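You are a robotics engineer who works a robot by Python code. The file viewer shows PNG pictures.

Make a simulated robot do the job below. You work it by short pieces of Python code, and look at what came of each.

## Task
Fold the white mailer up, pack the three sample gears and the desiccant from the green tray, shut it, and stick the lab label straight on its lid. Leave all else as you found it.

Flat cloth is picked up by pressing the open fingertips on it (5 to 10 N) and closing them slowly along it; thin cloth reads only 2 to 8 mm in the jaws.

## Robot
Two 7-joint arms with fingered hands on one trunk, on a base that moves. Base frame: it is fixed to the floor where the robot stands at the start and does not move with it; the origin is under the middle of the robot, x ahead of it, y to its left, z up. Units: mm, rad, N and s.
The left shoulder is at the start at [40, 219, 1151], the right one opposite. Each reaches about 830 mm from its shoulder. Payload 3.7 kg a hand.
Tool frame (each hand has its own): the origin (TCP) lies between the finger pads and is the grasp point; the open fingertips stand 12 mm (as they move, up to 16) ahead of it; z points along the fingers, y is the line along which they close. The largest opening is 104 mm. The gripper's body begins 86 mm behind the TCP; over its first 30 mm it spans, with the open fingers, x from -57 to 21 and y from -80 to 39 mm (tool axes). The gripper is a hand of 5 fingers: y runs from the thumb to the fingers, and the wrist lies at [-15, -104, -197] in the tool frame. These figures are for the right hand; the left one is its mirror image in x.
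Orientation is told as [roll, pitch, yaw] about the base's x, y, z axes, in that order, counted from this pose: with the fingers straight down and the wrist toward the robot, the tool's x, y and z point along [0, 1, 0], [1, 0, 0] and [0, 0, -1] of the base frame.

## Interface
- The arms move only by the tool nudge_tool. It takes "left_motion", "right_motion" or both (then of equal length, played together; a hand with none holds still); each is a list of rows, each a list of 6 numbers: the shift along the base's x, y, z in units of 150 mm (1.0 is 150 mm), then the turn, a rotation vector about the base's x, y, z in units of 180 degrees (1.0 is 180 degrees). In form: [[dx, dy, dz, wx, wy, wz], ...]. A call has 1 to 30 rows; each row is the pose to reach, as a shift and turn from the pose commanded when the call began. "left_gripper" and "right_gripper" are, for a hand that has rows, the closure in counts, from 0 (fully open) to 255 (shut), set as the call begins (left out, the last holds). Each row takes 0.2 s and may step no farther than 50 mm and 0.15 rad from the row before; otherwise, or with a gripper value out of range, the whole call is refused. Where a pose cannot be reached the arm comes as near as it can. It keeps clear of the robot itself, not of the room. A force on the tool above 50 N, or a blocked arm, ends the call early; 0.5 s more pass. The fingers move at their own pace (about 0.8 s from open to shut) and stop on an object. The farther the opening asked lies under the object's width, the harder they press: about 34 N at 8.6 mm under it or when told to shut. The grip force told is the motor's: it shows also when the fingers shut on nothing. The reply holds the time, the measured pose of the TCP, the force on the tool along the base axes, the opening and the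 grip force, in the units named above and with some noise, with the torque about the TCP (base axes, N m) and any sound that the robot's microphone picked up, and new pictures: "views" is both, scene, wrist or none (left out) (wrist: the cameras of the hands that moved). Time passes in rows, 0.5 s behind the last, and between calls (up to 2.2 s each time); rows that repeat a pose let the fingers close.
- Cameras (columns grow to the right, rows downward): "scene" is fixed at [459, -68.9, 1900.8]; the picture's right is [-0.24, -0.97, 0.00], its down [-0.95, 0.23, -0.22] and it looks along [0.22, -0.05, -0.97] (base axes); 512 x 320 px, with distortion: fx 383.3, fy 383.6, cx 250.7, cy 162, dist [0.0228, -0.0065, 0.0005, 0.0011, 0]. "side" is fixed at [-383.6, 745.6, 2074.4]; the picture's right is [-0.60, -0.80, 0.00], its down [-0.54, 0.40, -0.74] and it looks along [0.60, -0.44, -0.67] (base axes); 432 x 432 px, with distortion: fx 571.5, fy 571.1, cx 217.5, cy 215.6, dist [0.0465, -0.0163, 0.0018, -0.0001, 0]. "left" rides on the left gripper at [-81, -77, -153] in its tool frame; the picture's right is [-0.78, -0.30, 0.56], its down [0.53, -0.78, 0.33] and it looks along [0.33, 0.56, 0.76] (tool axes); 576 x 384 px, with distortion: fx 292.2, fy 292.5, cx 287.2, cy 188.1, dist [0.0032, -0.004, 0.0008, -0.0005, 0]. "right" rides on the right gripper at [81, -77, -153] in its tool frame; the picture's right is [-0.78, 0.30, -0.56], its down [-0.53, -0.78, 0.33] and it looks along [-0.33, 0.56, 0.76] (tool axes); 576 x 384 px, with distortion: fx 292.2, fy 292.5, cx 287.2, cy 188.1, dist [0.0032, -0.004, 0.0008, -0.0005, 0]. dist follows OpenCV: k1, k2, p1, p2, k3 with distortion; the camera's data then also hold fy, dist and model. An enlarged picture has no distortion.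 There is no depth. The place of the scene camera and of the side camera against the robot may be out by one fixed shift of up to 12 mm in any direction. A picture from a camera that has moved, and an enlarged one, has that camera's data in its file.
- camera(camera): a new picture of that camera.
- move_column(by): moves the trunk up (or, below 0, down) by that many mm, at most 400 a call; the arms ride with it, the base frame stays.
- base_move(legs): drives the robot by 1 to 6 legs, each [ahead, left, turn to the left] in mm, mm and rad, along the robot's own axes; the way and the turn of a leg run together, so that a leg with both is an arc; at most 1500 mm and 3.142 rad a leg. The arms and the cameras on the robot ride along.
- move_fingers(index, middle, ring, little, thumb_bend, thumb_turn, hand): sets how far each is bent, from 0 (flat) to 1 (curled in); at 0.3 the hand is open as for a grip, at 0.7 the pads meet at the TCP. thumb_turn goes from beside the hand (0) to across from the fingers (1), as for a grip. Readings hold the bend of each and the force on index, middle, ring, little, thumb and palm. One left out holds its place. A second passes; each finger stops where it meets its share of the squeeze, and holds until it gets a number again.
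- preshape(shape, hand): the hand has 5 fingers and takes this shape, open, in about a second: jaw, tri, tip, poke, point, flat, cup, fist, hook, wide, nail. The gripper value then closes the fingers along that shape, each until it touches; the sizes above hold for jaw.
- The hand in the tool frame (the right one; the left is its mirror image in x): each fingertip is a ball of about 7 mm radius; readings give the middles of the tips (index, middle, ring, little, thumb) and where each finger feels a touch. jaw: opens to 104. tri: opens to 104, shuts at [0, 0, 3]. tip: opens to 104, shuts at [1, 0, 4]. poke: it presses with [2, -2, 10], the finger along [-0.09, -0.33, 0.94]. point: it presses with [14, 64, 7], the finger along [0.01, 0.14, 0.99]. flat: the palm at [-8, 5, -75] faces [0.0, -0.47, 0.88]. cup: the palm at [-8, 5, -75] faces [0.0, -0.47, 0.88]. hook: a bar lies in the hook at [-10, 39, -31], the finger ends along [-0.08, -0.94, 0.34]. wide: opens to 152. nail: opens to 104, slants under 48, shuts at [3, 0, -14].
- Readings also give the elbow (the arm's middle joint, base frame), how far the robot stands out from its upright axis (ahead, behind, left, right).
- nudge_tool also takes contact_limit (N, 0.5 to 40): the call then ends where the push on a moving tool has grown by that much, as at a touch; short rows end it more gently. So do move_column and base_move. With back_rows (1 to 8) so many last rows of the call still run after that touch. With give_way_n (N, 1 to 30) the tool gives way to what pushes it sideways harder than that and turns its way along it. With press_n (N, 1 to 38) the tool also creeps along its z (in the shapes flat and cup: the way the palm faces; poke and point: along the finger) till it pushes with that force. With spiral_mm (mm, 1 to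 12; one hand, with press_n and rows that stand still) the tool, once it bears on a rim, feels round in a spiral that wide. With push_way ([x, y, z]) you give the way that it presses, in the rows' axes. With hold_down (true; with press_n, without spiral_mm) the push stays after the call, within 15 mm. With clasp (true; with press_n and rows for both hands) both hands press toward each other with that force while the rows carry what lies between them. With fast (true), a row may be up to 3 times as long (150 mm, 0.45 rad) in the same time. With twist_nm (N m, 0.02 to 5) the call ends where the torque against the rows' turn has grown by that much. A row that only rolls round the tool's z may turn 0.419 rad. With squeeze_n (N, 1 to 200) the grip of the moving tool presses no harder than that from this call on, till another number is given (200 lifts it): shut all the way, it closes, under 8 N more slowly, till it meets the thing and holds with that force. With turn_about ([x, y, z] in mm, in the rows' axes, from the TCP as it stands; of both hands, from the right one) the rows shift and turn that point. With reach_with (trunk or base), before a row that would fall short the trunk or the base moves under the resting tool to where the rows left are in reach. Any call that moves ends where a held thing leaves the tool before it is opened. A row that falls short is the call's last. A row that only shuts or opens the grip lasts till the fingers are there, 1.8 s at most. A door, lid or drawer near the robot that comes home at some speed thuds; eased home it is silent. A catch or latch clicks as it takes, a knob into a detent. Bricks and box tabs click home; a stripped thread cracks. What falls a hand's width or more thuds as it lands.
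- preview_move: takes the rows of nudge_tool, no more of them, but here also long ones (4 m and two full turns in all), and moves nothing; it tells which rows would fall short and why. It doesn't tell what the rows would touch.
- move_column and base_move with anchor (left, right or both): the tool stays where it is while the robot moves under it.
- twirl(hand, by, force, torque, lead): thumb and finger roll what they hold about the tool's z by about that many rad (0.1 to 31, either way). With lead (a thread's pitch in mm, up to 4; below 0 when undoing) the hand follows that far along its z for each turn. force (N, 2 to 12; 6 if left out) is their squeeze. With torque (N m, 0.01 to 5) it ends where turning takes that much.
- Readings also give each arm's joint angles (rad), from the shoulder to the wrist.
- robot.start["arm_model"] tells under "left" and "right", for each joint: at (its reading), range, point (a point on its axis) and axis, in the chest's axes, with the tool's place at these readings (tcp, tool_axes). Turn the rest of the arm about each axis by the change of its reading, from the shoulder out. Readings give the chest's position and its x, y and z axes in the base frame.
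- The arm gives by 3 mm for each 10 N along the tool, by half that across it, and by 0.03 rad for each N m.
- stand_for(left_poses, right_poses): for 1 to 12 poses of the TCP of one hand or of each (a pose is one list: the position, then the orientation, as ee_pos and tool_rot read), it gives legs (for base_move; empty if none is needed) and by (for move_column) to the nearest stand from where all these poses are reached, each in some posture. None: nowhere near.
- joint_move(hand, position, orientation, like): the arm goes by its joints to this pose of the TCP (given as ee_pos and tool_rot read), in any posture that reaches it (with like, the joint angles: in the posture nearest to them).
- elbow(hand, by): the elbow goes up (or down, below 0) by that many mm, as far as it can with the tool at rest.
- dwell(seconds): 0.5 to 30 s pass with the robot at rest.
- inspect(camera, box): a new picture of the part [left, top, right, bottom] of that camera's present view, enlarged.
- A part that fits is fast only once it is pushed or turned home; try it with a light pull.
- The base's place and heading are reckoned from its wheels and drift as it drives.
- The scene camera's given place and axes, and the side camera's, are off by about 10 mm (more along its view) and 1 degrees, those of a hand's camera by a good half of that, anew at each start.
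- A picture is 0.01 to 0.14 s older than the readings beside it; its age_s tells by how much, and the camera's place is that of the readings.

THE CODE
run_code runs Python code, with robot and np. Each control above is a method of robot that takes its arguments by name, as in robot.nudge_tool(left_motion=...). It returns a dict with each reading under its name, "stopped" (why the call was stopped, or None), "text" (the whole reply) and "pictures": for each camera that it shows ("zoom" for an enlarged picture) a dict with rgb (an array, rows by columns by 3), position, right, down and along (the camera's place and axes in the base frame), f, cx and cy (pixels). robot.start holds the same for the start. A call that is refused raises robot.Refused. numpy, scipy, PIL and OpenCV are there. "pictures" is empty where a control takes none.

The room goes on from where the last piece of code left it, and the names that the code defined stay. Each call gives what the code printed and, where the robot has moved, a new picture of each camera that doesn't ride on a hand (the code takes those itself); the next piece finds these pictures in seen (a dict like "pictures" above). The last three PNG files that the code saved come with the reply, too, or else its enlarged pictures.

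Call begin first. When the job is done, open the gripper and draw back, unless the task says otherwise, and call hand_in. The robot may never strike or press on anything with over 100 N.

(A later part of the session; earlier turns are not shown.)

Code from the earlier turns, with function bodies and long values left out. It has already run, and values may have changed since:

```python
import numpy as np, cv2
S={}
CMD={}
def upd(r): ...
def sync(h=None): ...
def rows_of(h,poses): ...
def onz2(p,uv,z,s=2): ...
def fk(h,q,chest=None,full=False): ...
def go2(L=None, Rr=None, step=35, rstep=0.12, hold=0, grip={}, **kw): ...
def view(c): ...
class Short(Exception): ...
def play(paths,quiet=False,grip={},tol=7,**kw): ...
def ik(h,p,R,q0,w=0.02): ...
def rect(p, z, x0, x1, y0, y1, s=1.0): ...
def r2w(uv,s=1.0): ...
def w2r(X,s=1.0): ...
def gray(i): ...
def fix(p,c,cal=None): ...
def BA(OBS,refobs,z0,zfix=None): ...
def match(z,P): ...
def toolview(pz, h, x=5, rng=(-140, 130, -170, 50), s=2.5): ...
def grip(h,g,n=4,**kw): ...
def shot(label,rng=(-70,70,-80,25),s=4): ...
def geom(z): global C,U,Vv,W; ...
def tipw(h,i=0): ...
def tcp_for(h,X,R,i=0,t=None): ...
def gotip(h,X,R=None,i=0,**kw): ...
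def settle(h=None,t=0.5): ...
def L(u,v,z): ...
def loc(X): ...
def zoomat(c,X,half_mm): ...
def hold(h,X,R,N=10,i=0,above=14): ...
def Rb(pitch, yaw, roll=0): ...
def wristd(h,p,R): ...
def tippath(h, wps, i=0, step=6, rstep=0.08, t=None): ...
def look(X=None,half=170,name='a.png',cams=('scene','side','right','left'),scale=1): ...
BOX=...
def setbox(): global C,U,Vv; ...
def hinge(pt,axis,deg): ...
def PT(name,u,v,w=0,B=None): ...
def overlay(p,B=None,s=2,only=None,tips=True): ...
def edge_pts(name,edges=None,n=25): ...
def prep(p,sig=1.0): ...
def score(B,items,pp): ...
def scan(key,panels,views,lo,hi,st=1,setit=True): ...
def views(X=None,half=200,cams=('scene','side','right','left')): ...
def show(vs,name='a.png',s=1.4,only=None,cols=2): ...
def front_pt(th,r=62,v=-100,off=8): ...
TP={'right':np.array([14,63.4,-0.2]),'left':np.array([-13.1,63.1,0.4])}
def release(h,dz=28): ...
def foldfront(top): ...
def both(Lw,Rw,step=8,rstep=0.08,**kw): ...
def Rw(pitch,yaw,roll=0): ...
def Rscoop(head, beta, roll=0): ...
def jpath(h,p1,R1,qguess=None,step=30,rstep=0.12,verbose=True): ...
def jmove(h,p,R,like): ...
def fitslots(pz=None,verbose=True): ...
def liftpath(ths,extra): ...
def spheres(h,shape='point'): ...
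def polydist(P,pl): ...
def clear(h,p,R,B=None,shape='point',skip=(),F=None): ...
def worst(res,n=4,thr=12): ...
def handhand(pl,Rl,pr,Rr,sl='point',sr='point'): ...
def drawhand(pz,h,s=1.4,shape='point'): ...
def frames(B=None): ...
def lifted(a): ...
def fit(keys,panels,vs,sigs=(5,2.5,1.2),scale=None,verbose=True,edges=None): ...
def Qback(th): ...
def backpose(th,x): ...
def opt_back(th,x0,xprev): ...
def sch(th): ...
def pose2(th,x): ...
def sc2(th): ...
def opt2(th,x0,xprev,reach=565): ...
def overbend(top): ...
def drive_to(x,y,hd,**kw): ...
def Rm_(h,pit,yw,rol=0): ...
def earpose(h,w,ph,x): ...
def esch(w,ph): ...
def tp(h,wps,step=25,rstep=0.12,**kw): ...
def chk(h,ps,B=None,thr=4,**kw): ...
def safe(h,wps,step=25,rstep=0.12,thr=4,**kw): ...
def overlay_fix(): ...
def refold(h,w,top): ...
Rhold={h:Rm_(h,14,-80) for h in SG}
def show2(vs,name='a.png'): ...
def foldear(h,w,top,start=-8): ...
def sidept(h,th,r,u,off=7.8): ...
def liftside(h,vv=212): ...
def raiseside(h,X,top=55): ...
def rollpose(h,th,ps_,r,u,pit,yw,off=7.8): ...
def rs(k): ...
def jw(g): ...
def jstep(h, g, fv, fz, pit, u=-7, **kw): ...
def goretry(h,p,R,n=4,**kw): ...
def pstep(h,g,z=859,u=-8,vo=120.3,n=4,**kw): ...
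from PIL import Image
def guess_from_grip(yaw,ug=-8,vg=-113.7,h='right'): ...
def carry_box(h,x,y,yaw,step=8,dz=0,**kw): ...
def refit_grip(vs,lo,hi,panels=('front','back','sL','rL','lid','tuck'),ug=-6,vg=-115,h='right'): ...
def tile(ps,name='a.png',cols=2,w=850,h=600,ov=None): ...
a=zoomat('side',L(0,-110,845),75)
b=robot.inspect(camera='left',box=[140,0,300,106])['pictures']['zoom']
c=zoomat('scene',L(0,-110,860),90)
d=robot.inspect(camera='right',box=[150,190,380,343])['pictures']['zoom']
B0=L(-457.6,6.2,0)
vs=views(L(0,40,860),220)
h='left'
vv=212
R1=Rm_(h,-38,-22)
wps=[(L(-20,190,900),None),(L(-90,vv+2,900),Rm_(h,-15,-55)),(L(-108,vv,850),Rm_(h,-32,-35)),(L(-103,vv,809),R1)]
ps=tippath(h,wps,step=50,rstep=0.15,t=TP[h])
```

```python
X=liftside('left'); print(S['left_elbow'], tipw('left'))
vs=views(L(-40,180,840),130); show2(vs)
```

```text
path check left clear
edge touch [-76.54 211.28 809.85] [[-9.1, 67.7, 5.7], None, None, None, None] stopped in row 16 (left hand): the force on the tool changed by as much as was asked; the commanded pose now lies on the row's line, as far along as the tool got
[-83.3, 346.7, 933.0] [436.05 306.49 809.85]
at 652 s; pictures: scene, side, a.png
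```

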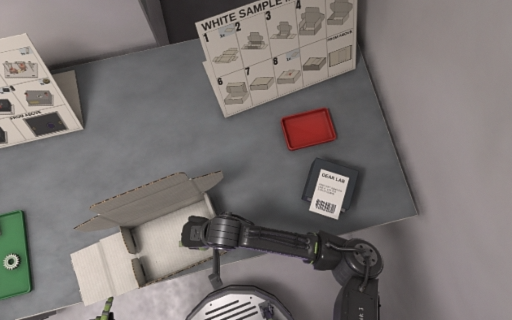

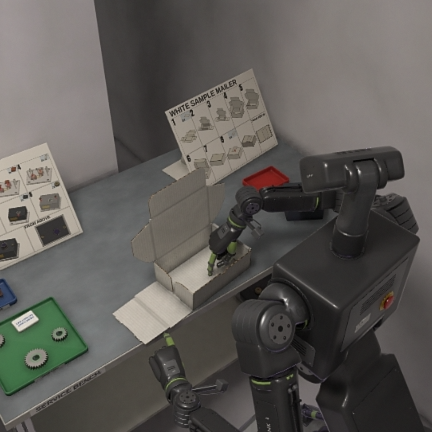

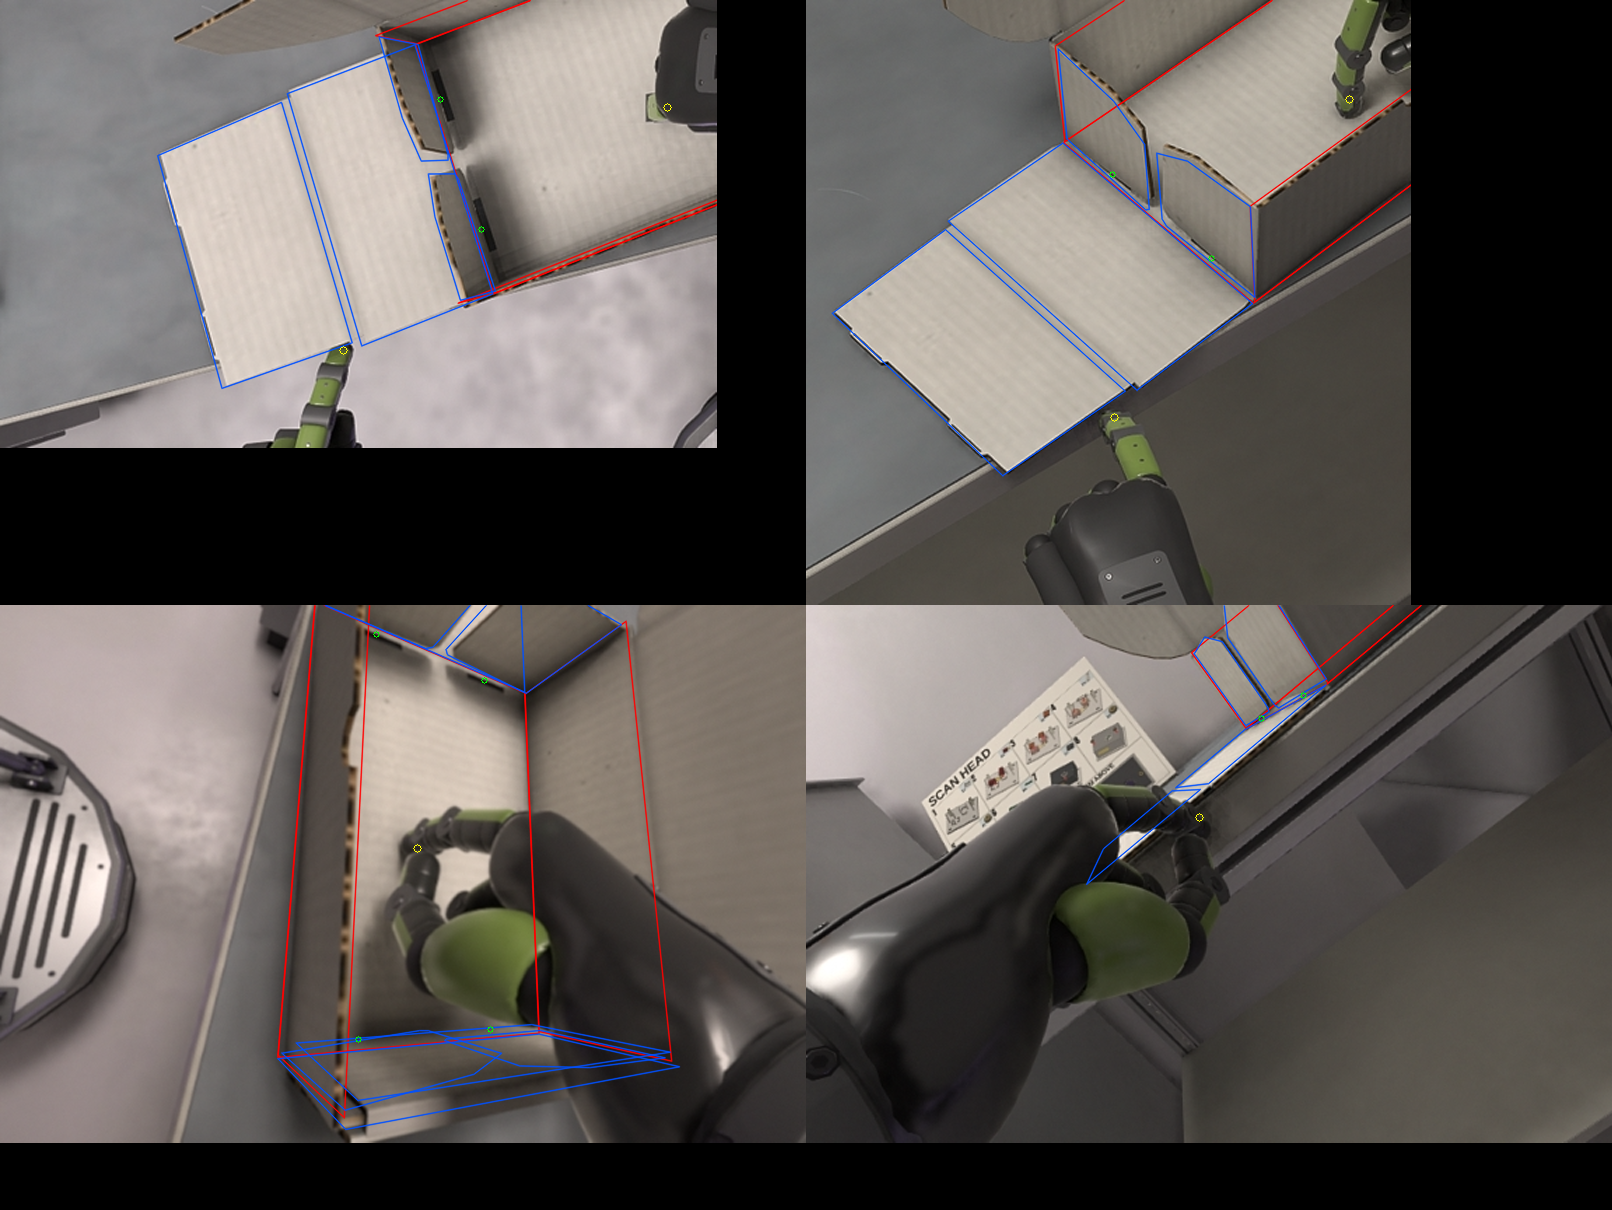

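```python
tp('left',[(L(-105,212,807),None)],step=8)
release('right',dz=30)
safe('right',[(L(-30,35,872),None),(L(-62,35,872),None)],thr=2); settle('right')
tp('right',[(L(-80,35,872),None)],step=2); print(loc(tipw('right')),S['right_ft_force'])
tp('right',[(L(-60,35,872),None)],step=6)
vs=views(L(0,40,860),220)
BOX['x']-=10; BOX['y']-=1.4; setbox()
fit(['x','y','yaw'],['front','back','sL','rL','lid','tuck'],vs[:2],sigs=(4,2.5,1.2)); show(vs,'a.png'); print(L(-74,212,821))
```

```text
path check right th3/front -0
Traceback (most recent call last):
  File "code122", line 3, in <module>
    safe('right',[(L(-30,35,872),None),(L(-62,35,872),None)],thr=2); settle('right')
    ~~~~^^^^^^^^^^^^^^^^^^^^^^^^^^^^^^^^^^^^^^^^^^^^^^^^^^^^^^^^^^^
  File "code82", line 6, in safe
    if chk(h,tippath(h,wps,step=8,rstep=0.06,t=TP[h]),thr=thr): raise Short('model collision')
                                                                ^^^^^^^^^^^^^^^^^^^^^^^^^^^^^^
Short: model collision
at 656 s; pictures: scene, side
```

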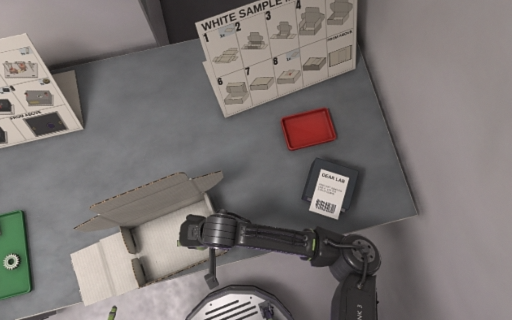

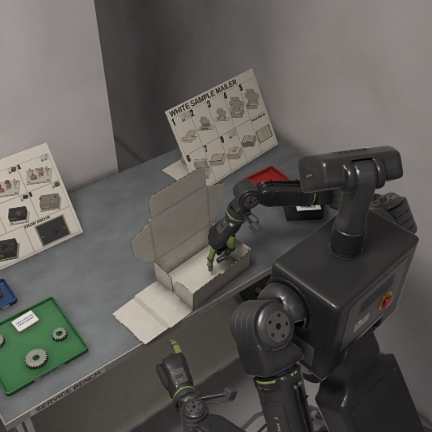

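```python
Rr=Rm_('right',10,-90)
safe('right',[(L(-30,35,884),Rr),(L(-62,35,884),None)],thr=2); settle('right')
tp('right',[(L(-80,35,884),None)],step=2); print(loc(tipw('right')),S['right_ft_force'])
tp('right',[(L(-50,35,884),None)],step=6)
vs=views(L(0,40,860),220)
BOX['x']-=10; BOX['y']-=1.4; setbox()
fit(['x','y','yaw'],['front','back','sL','rL','lid','tuck'],vs[:2],sigs=(4,2.5,1.2)); show(vs,'a.png'); print(L(-74,212,821))
```

```text
path check right clear
[-77.77  33.16 883.01] [0.5, -0.7, -0.4]
{'x': 532.0, 'y': 105.7, 'yaw': 8.1} score 1434
[428.98 305.21 821.  ]
at 661 s; pictures: scene, side, a.png
```

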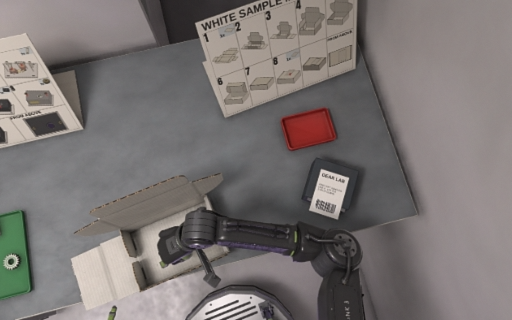

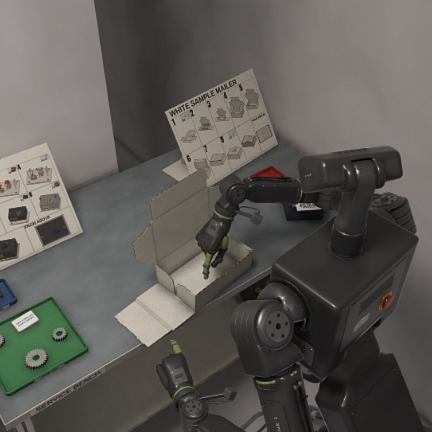

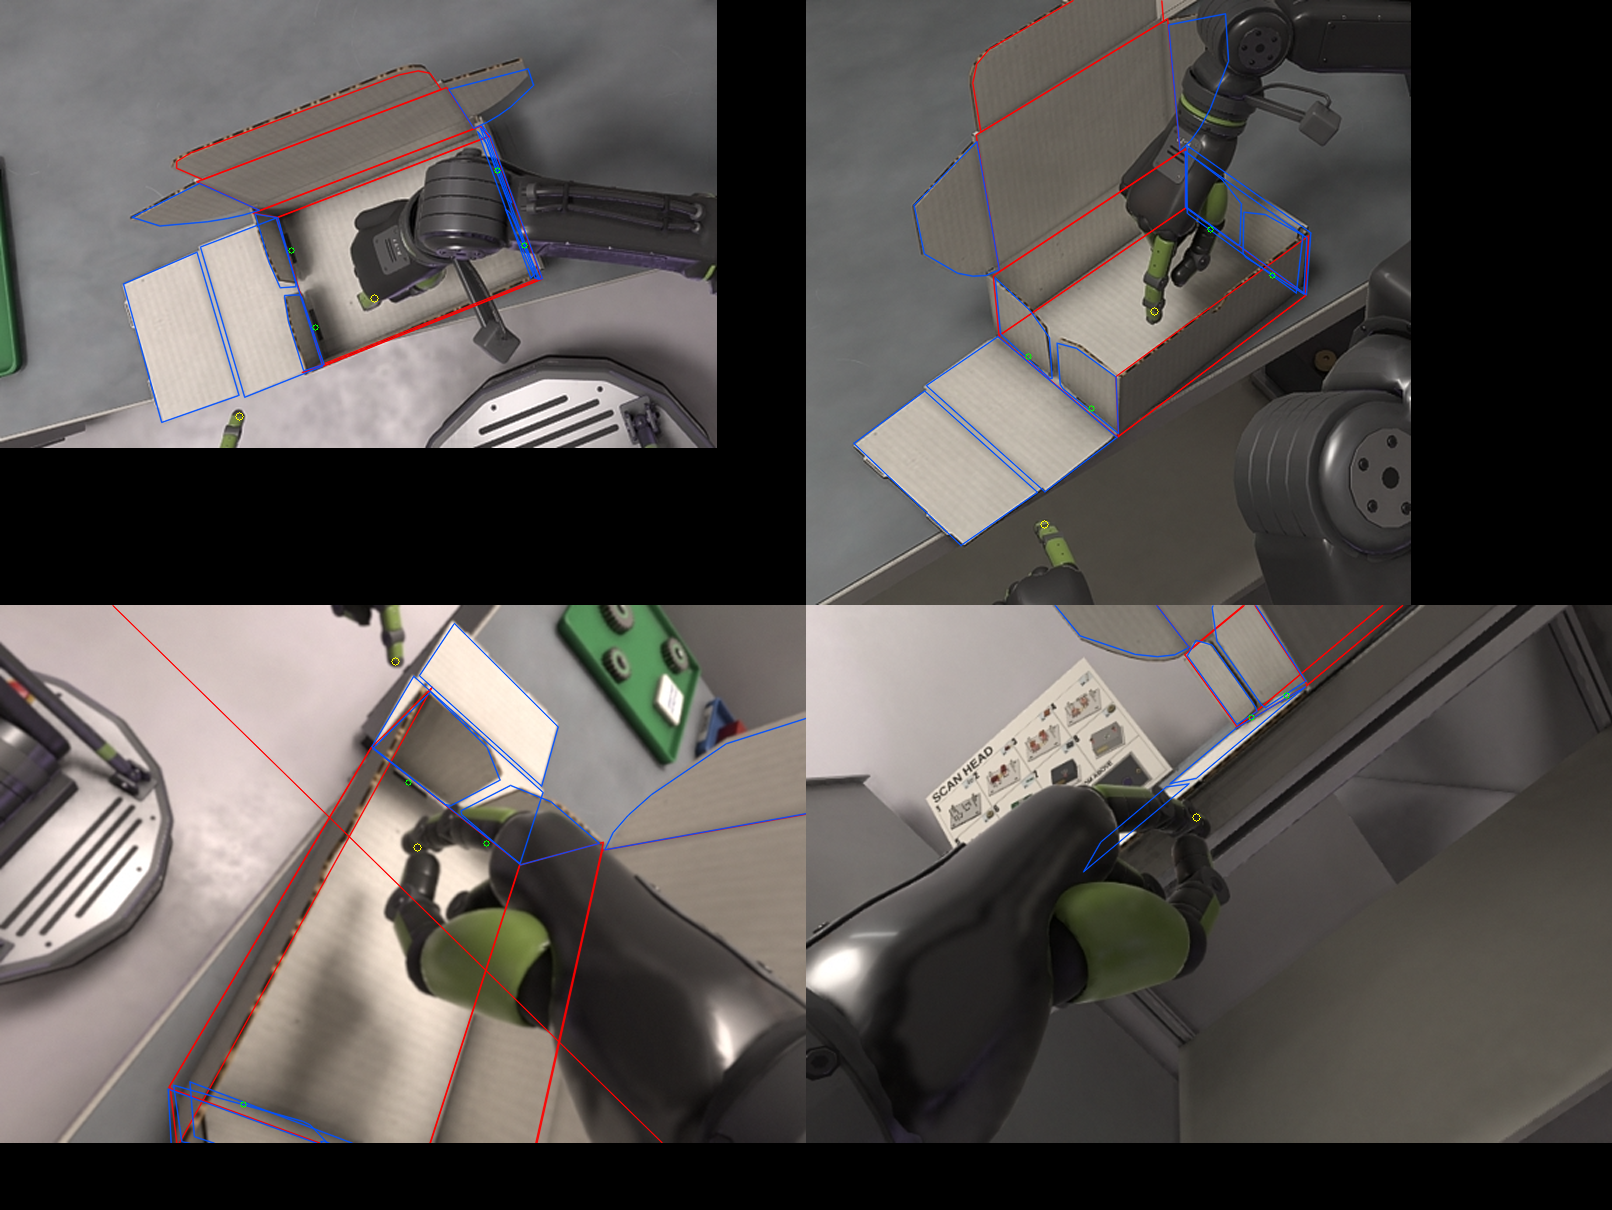

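```python
safe('right',[(L(-20,-17,884),Rhold['right']),(L(-17,-17,860),None)],thr=2)
hold('right',L(-17,-17,0),Rhold['right'],N=15)
r=tp('left',[(L(-92,212,809),None)],step=5)
r=tp('left',[(L(-50,212,809),None)],step=2,contact_limit=2); X=loc(tipw('left')); print('edge touch',X,r.get('left_touch'),r['stopped'],tipw('left'))
```

```text
path check right clear
t=668.7 stopped=None
 right p=[513.2, 24.7, 841.9] rpy=[0.002, 0.207, 1.274] F=[-1.2, -2.7, 15.4] w=96.1 g=0.1 ff=[15.0, 0.0, 0.1, 0.1, 0.0, 0.0]
  | left_mean force: [-0.01, -0.06, -0.08]
  | right_mean force: [-0.61, -2.6, 11.93]
  | right_still pressing with: 15
  | right_touch: [[11.2, 68.2, 5.4], -, -, -, -]
  | right joints allow a turn about the tool's z of: [1.396, -2.967]
 hold at [-16.73 -16.85 829.4 ]
edge touch [-69.13 212.48 807.64] None stopped in row 14 (left hand): the force on the tool changed by as much as was asked; the commanded pose now lies on the row's line, as far along as the tool got [433.73 306.37 807.64]
at 673 s; pictures: scene, side
```

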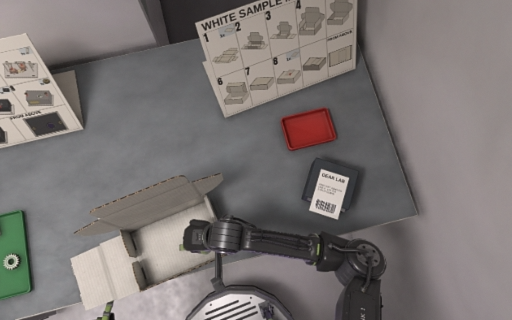

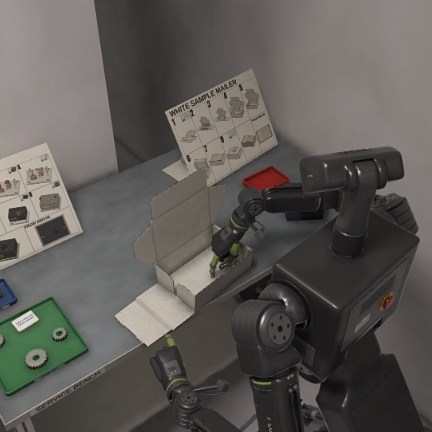

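```python
X[0]=-67.8
raiseside('left',X,top=55)
```

```text
elbow [-82.8, 340.8, 932.1]
[-71.86 212.75 830.31] [-0.5, -0.1, -1.6] [1.6, 0.0, 0.0, 0.0, 0.0, 0.0] [[-12.9, 68.1, -10.0], None, None, None, None]
[-65.71 208.55 849.64] [-2.5, 0.4, -0.8] [2.4, 0.1, 0.1, 0.0, 0.0, 0.1] [[-14.3, 66.3, -11.2], None, None, None, None]
[-63.92 180.19 894.63] [-0.2, 0.9, -0.6] [0.9, 0.0, 0.0, 0.0, 0.0, 0.0] [[-18.4, 68.6, -3.3], None, None, None, None]
{'sL': 52.0, 'rL': 6.8} score 749
at 681 s; pictures: scene, side, a.png
```

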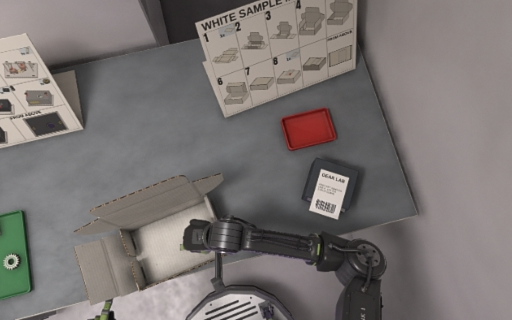

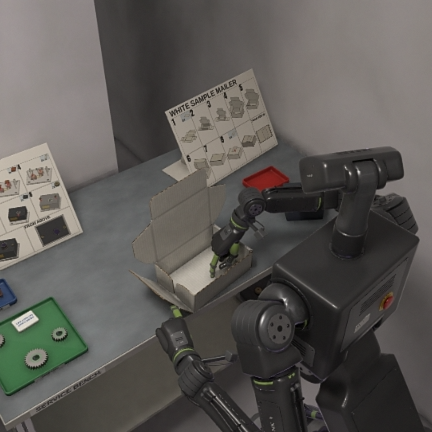

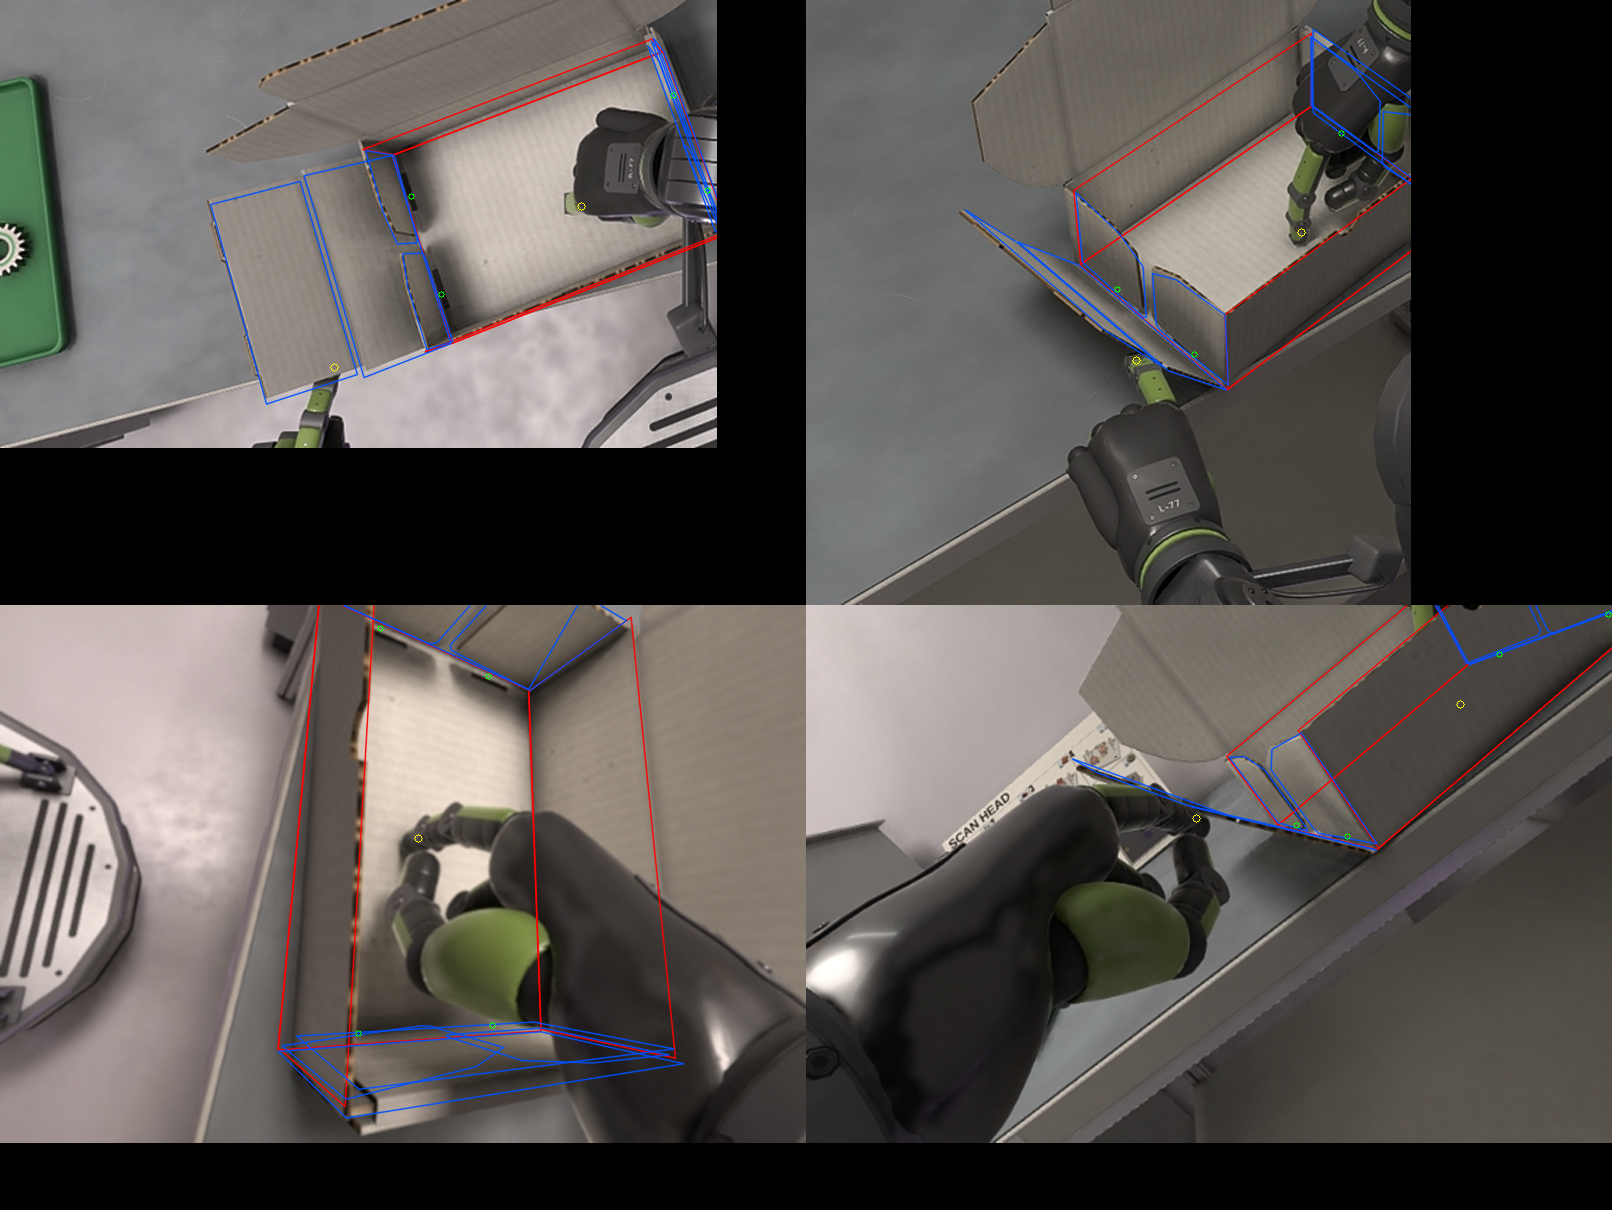

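```python
fit(['x','y','yaw','sL','rL'],['front','back','sL','rL','eFL','eBL'],vs[:2],sigs=(2.5,1.2))
ps=[rollpose('left',*rs(k)) for k in np.arange(0.1,3.01,0.1)]
print(robot.preview_move(left_motion=rows_of('left',ps))['text'].split('\n')[0]); print([round(wristd('left',*x)) for x in ps[::4]])
r=play({'left':ps},tol=10)
print(loc(tipw('left')),S.get('left_touch'),S['left_finger forces'],S['left_elbow'])
BOX['sL']=88;BOX['rL']=26
vs=views(L(0,100,880),170); fit(['sL','rL'],['sL','rL'],vs[:3]); show2(vs)
```

```text
{'x': 530.7, 'y': 105.4, 'yaw': 8.5, 'sL': 53.3, 'rL': 6.0} score 1044
every row is in reach
[271, 287, 309, 329, 351, 373, 389, 406]
t=688.0 stopped=None
 left p=[482.9, 260.1, 926.1] rpy=[0.003, -0.56, -1.25] F=[-0.4, 0.8, 0.1] w=95.8 g=0.1 ff=[1.0, 0.1, 0.0, 0.1, 0.0, 0.1]
  | left_touch: [[-18.3, 68.4, 5.1], -, -, -, -]
  | right_still pressing with: 15
  | right_touch: [[12.5, 68.7, 5.1], -, -, -, -]
  | left joints allow a turn about the tool's z of: [2.443, -2.269]
[-29.13 105.47 960.21] [[-18.3, 68.4, 5.1], None, None, None, None] [1.0, 0.1, 0.0, 0.1, 0.0, 0.1] [157.2, 493.1, 959.9]
{'sL': 92.9, 'rL': 25.5} score 263
at 688 s; pictures: scene, side, a.png
```

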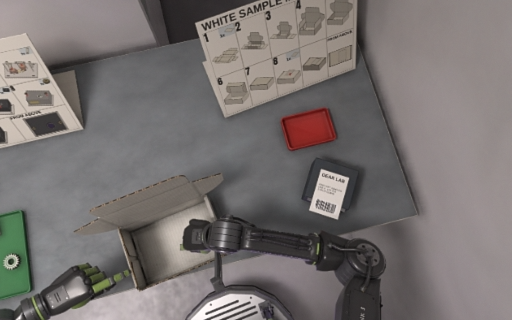

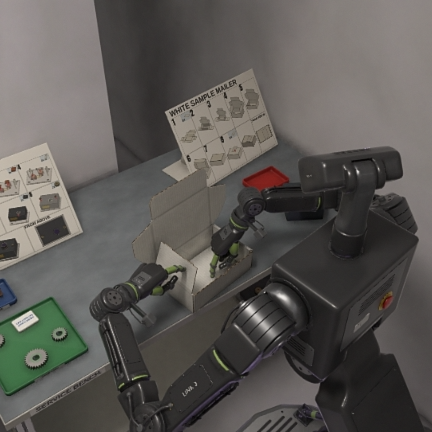

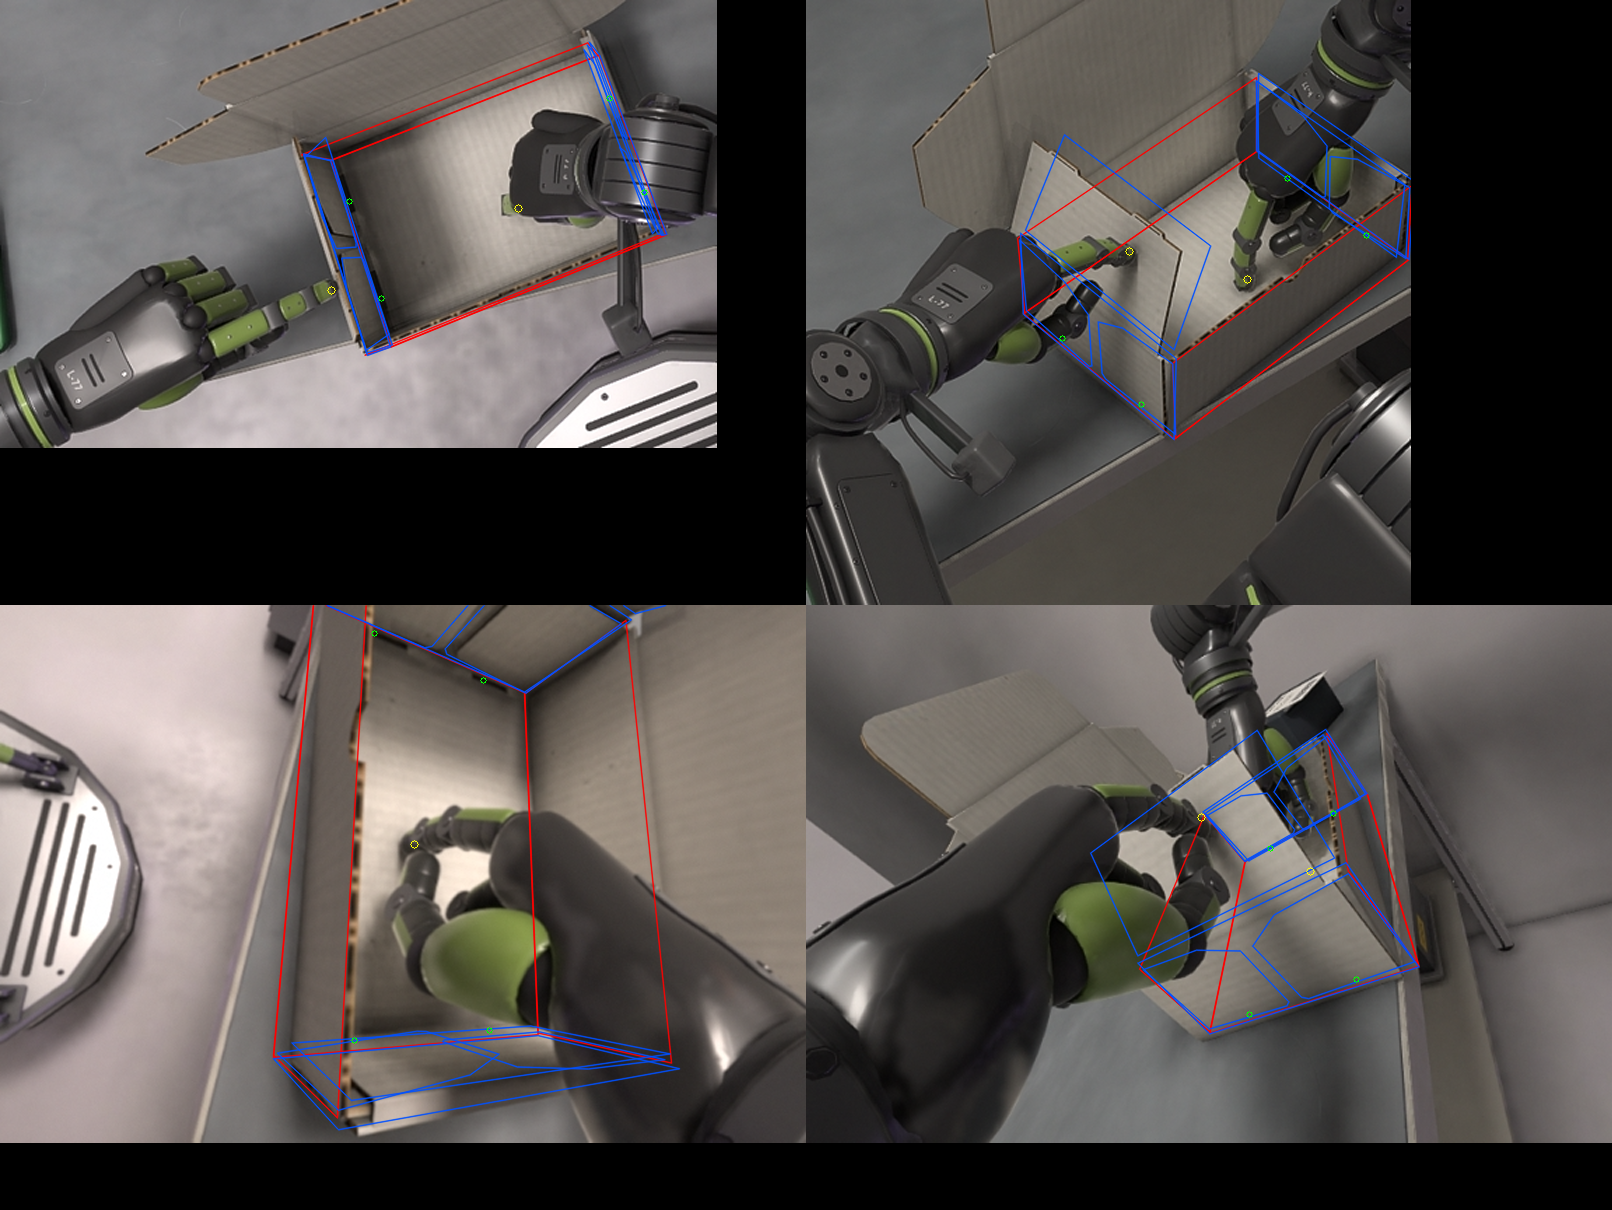

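```python
BOX.update(x=532.5,y=105.7,yaw=7.8,sL=85,rL=20); setbox()
fit(['x','y','yaw'],['front','back','lid','tuck','wL'],vs[:3],sigs=(2.5,1.2))
fit(['sL','rL'],['sL','rL'],vs[:3],sigs=(2.5,1.2))
ps=[rollpose('left',*rs(k)) for k in np.arange(3.1,5.51,0.1)]
print(robot.preview_move(left_motion=rows_of('left',ps))['text'].split('\n')[0]); print([round(wristd('left',*x)) for x in ps[::4]])
r=play({'left':ps},tol=10)
print(loc(tipw('left')),S.get('left_touch'),S['left_finger forces'],S['left_elbow'])
BOX['sL']=88;BOX['rL']=80
vs=views(L(0,100,880),170); fit(['sL','rL'],['sL','rL'],vs[:3]); show2(vs)
```

```text
{'x': 534.5, 'y': 106.6, 'yaw': 8.4} score 760
{'sL': 85.8, 'rL': 23.6} score 519
every row is in reach
[413, 412, 412, 411, 410, 411, 412]
t=693.5 stopped=None
 left p=[506.5, 226.1, 924.9] rpy=[-0.001, 0.017, -1.354] F=[1.4, -0.6, 1.7] w=95.8 g=0.0 ff=[1.9, 0.1, 0.0, 0.0, 0.0, 0.1]
  | left_touch: [[-13.1, 67.3, 5.5], -, -, -, -]
  | right_still pressing with: 15
  | right_touch: [[12.4, 69.0, 4.7], -, -, -, -]
  | left joints allow a turn about the tool's z of: [2.618, -1.745]
[-20.58  59.59 924.16] [[-13.1, 67.3, 5.5], None, None, None, None] [1.9, 0.1, 0.0, 0.0, 0.0, 0.1] [273.7, 475.8, 1009.1]
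{'sL': 89.3, 'rL': 78.9} score 672
at 693 s; pictures: scene, side, a.png
```

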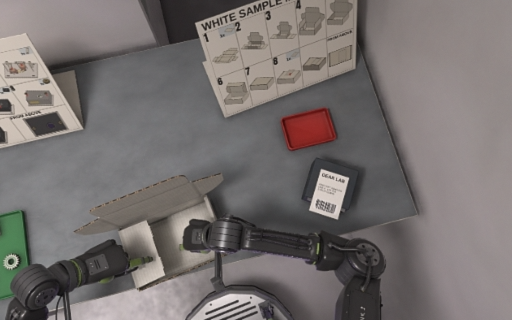

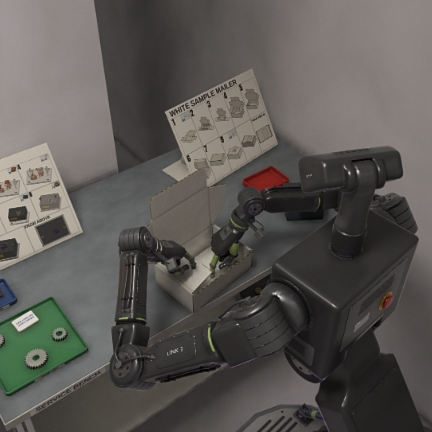

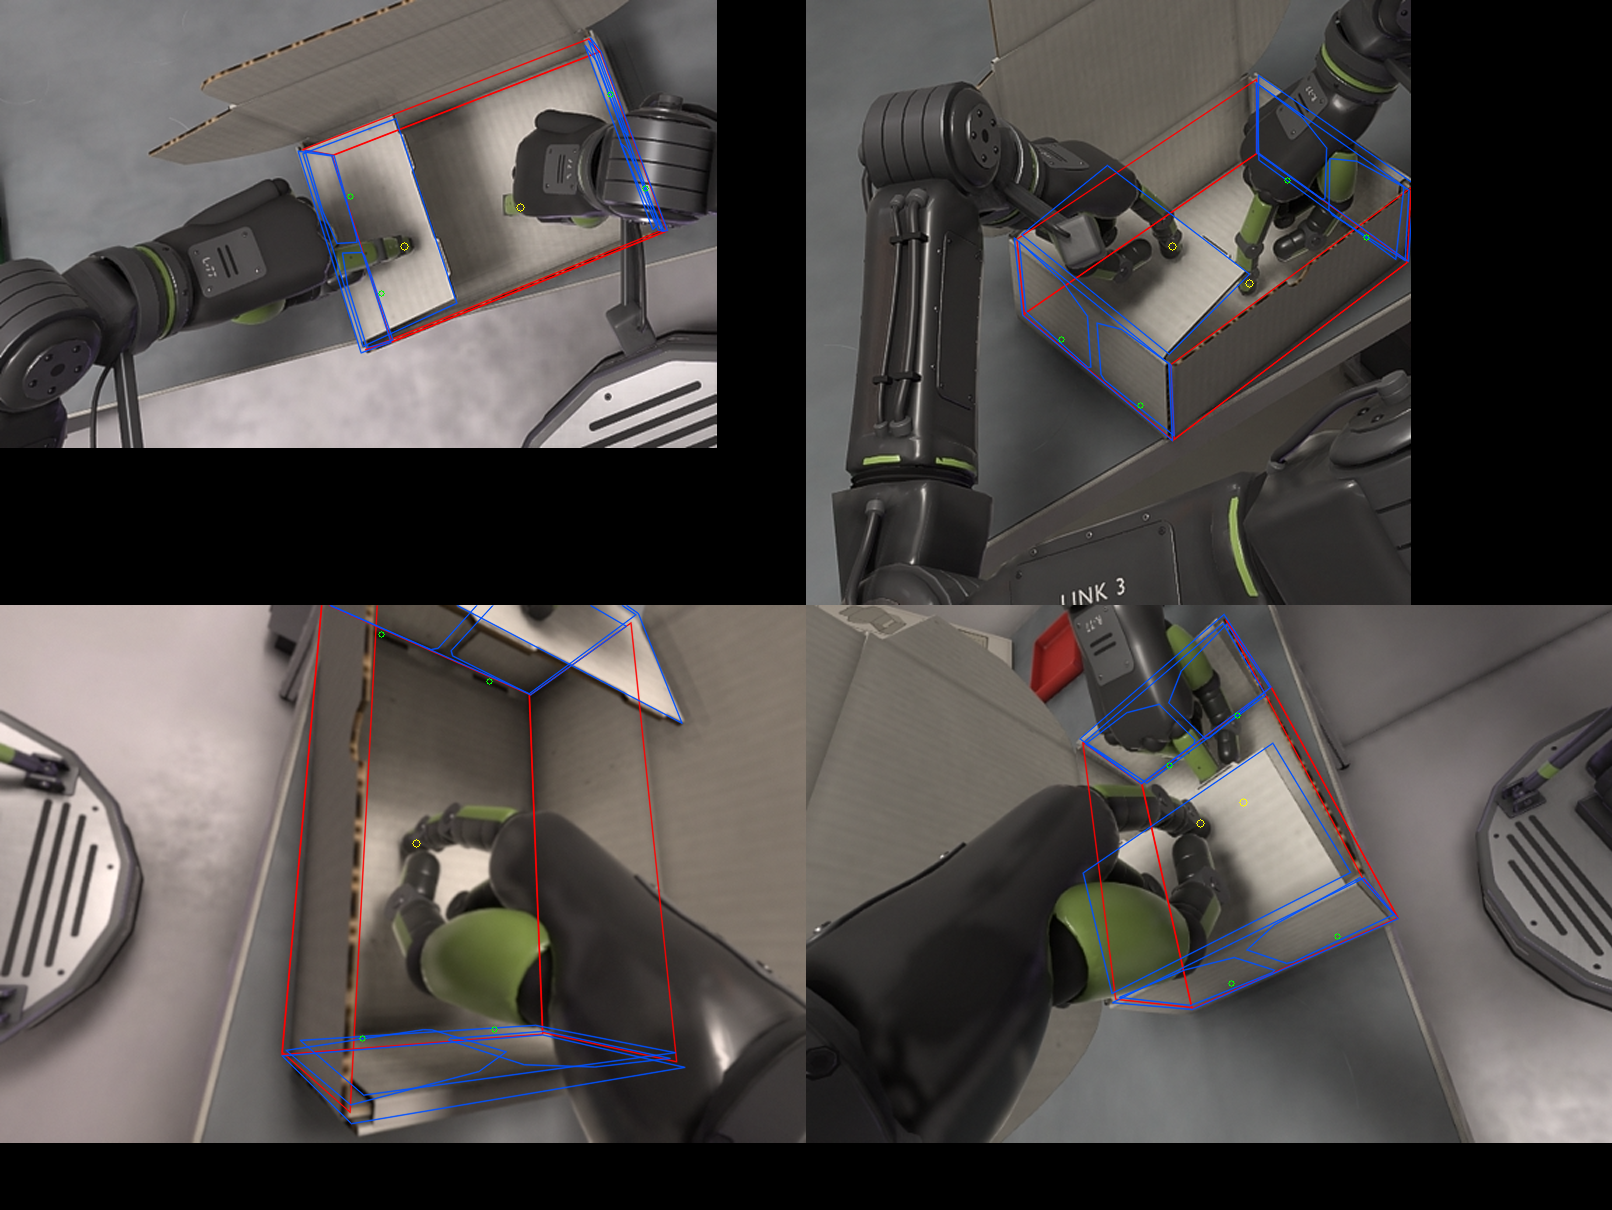

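```python
ps=[rollpose('left',*rs(k)) for k in np.arange(5.6,8.01,0.1)]
print(robot.preview_move(left_motion=rows_of('left',ps))['text'].split('\n')[0], handhand(*ps[-1],*CMD['right']))
r=play({'left':ps},tol=10)
print(loc(tipw('left')),S.get('left_touch'),S['left_finger forces'],S['left_elbow'])
BOX['sL']=88;BOX['rL']=126
vs=views(L(0,100,880),170); fit(['sL','rL'],['sL','rL'],vs[:3]); show2(vs)
```

```text
every row is in reach (75, 'idx1', 'idx1')
t=699.0 stopped=None
 left p=[509.7, 227.4, 913.2] rpy=[-0.003, 0.556, -1.356] F=[0.9, -1.1, 1.5] w=95.8 g=0.1 ff=[2.1, 0.1, 0.0, 0.0, 0.1, 0.1]
  | left_touch: [[-13.4, 66.0, 3.5], -, -, -, -]
  | right_still pressing with: 15
  | right_touch: [[12.1, 69.0, 4.5], -, -, -, -]
  | left joints allow a turn about the tool's z of: [2.094, -2.443]
[-16.9   67.02 879.73] [[-13.4, 66.0, 3.5], None, None, None, None] [2.1, 0.1, 0.0, 0.0, 0.1, 0.1] [344.8, 434.6, 1060.2]
{'sL': 88.0, 'rL': 124.4} score 551
at 699 s; pictures: scene, side, a.png
```

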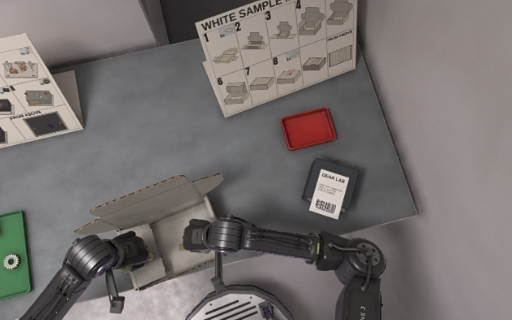

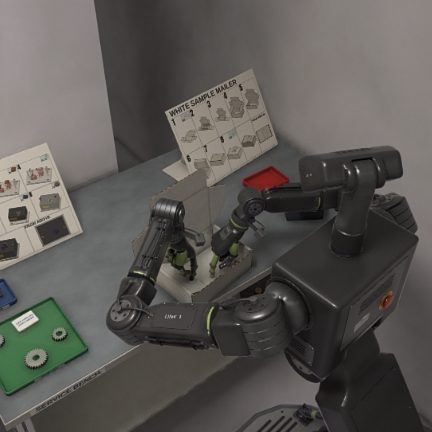

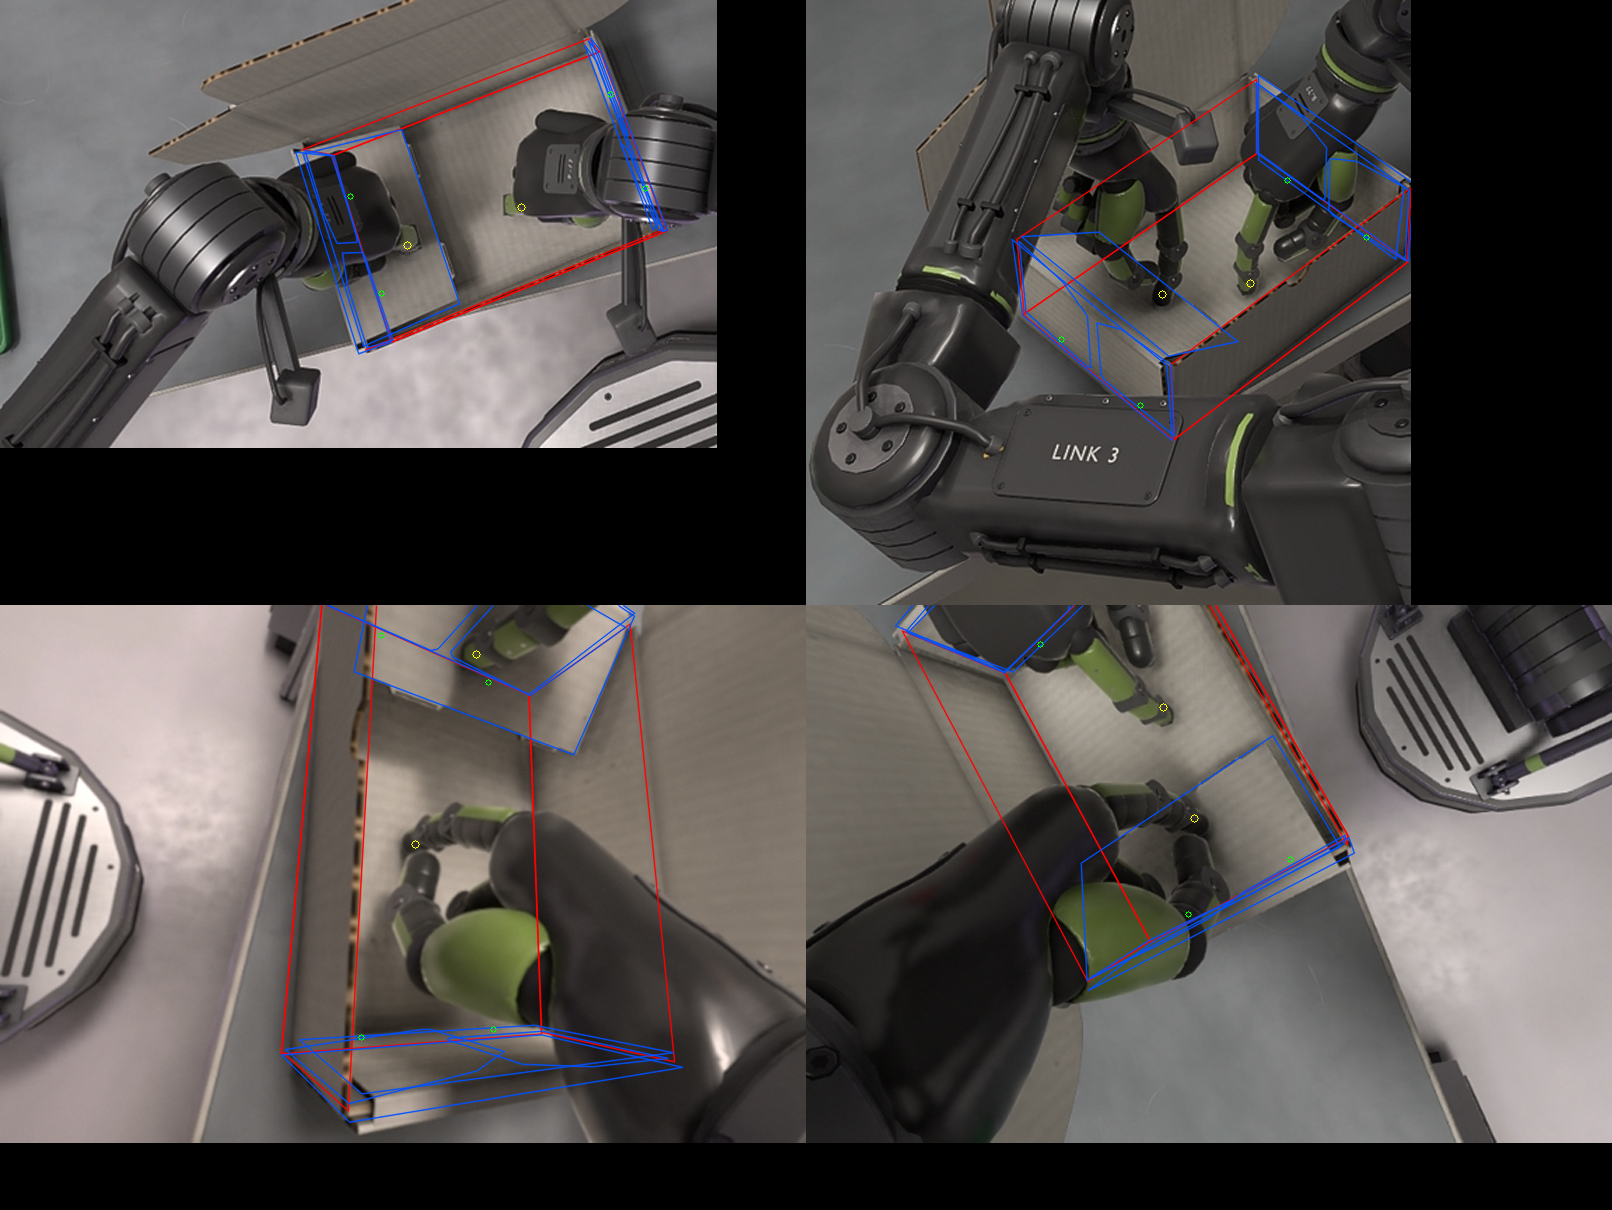

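```python
X=CMD['left'][0]+CMD['left'][1]@TP['left']
R=Rm_('left',42,-88); X2=X-4*R[:,2]+3*(-U)+2*Vv
print(handhand(X2-R@TP['left'],R,*CMD['right']))
tp('left',[(X2,R)],step=3,rstep=0.05); print(S['left_finger forces'],loc(tipw('left')))
r=upd(robot.preshape(shape='jaw',hand='left')); settle('left'); settle('left'); print(S['left_fingertips'],S['left_finger forces'])
JTl=np.array([11,59,4.])
ps=tippath('left',[(L(4,71,880),Rm_('left',-3,-90))],step=5,rstep=0.07,t=JTl)
r=play({'left':ps},tol=10); print([loc(tipw('left',i)).round() for i in range(5)])
vs=views(L(0,100,880),170); fit(['sL','rL'],['sL','rL'],vs[:3]); show2(vs)
```

```text
(67, 'idx1', 'idx1')
[2.2, 0.0, 0.0, 0.1, 0.0, 0.0] [-16.82  70.05 883.26]
[[-6.3, 58.4, 2.8], [10.3, 62.5, 3.8], [27.5, 59.5, 0.4], [43.3, 56.7, -18.9], [0.2, -59.7, 1.6]] [0.0, 1.9, 0.0, 0.0, 0.0, 0.0]
t=705.4 stopped=None
 left p=[507.8, 234.4, 881.2] rpy=[0.001, -0.055, -1.425] F=[0.1, -0.6, 0.9] w=98.5 g=0.0 ff=[0.4, 1.1, 0.1, 0.0, 0.0, 0.1]
  | left_touch: [[-5.6, 54.8, 7.8], [11.4, 56.5, 8.7], -, -, -]
  | right_still pressing with: 15
  | right_touch: [[11.5, 68.1, 5.0], -, -, -, -]
  | left joints allow a turn about the tool's z of: [2.443, -2.094]
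[array([-14.,  71., 881.]), array([  3.,  71., 880.]), array([ 20.,  71., 884.]), array([ 35.,  75., 903.]), array([ -8., 190., 876.])]
{'sL': 90.1, 'rL': 127.3} score 615
at 705 s; pictures: scene, side, a.png
```

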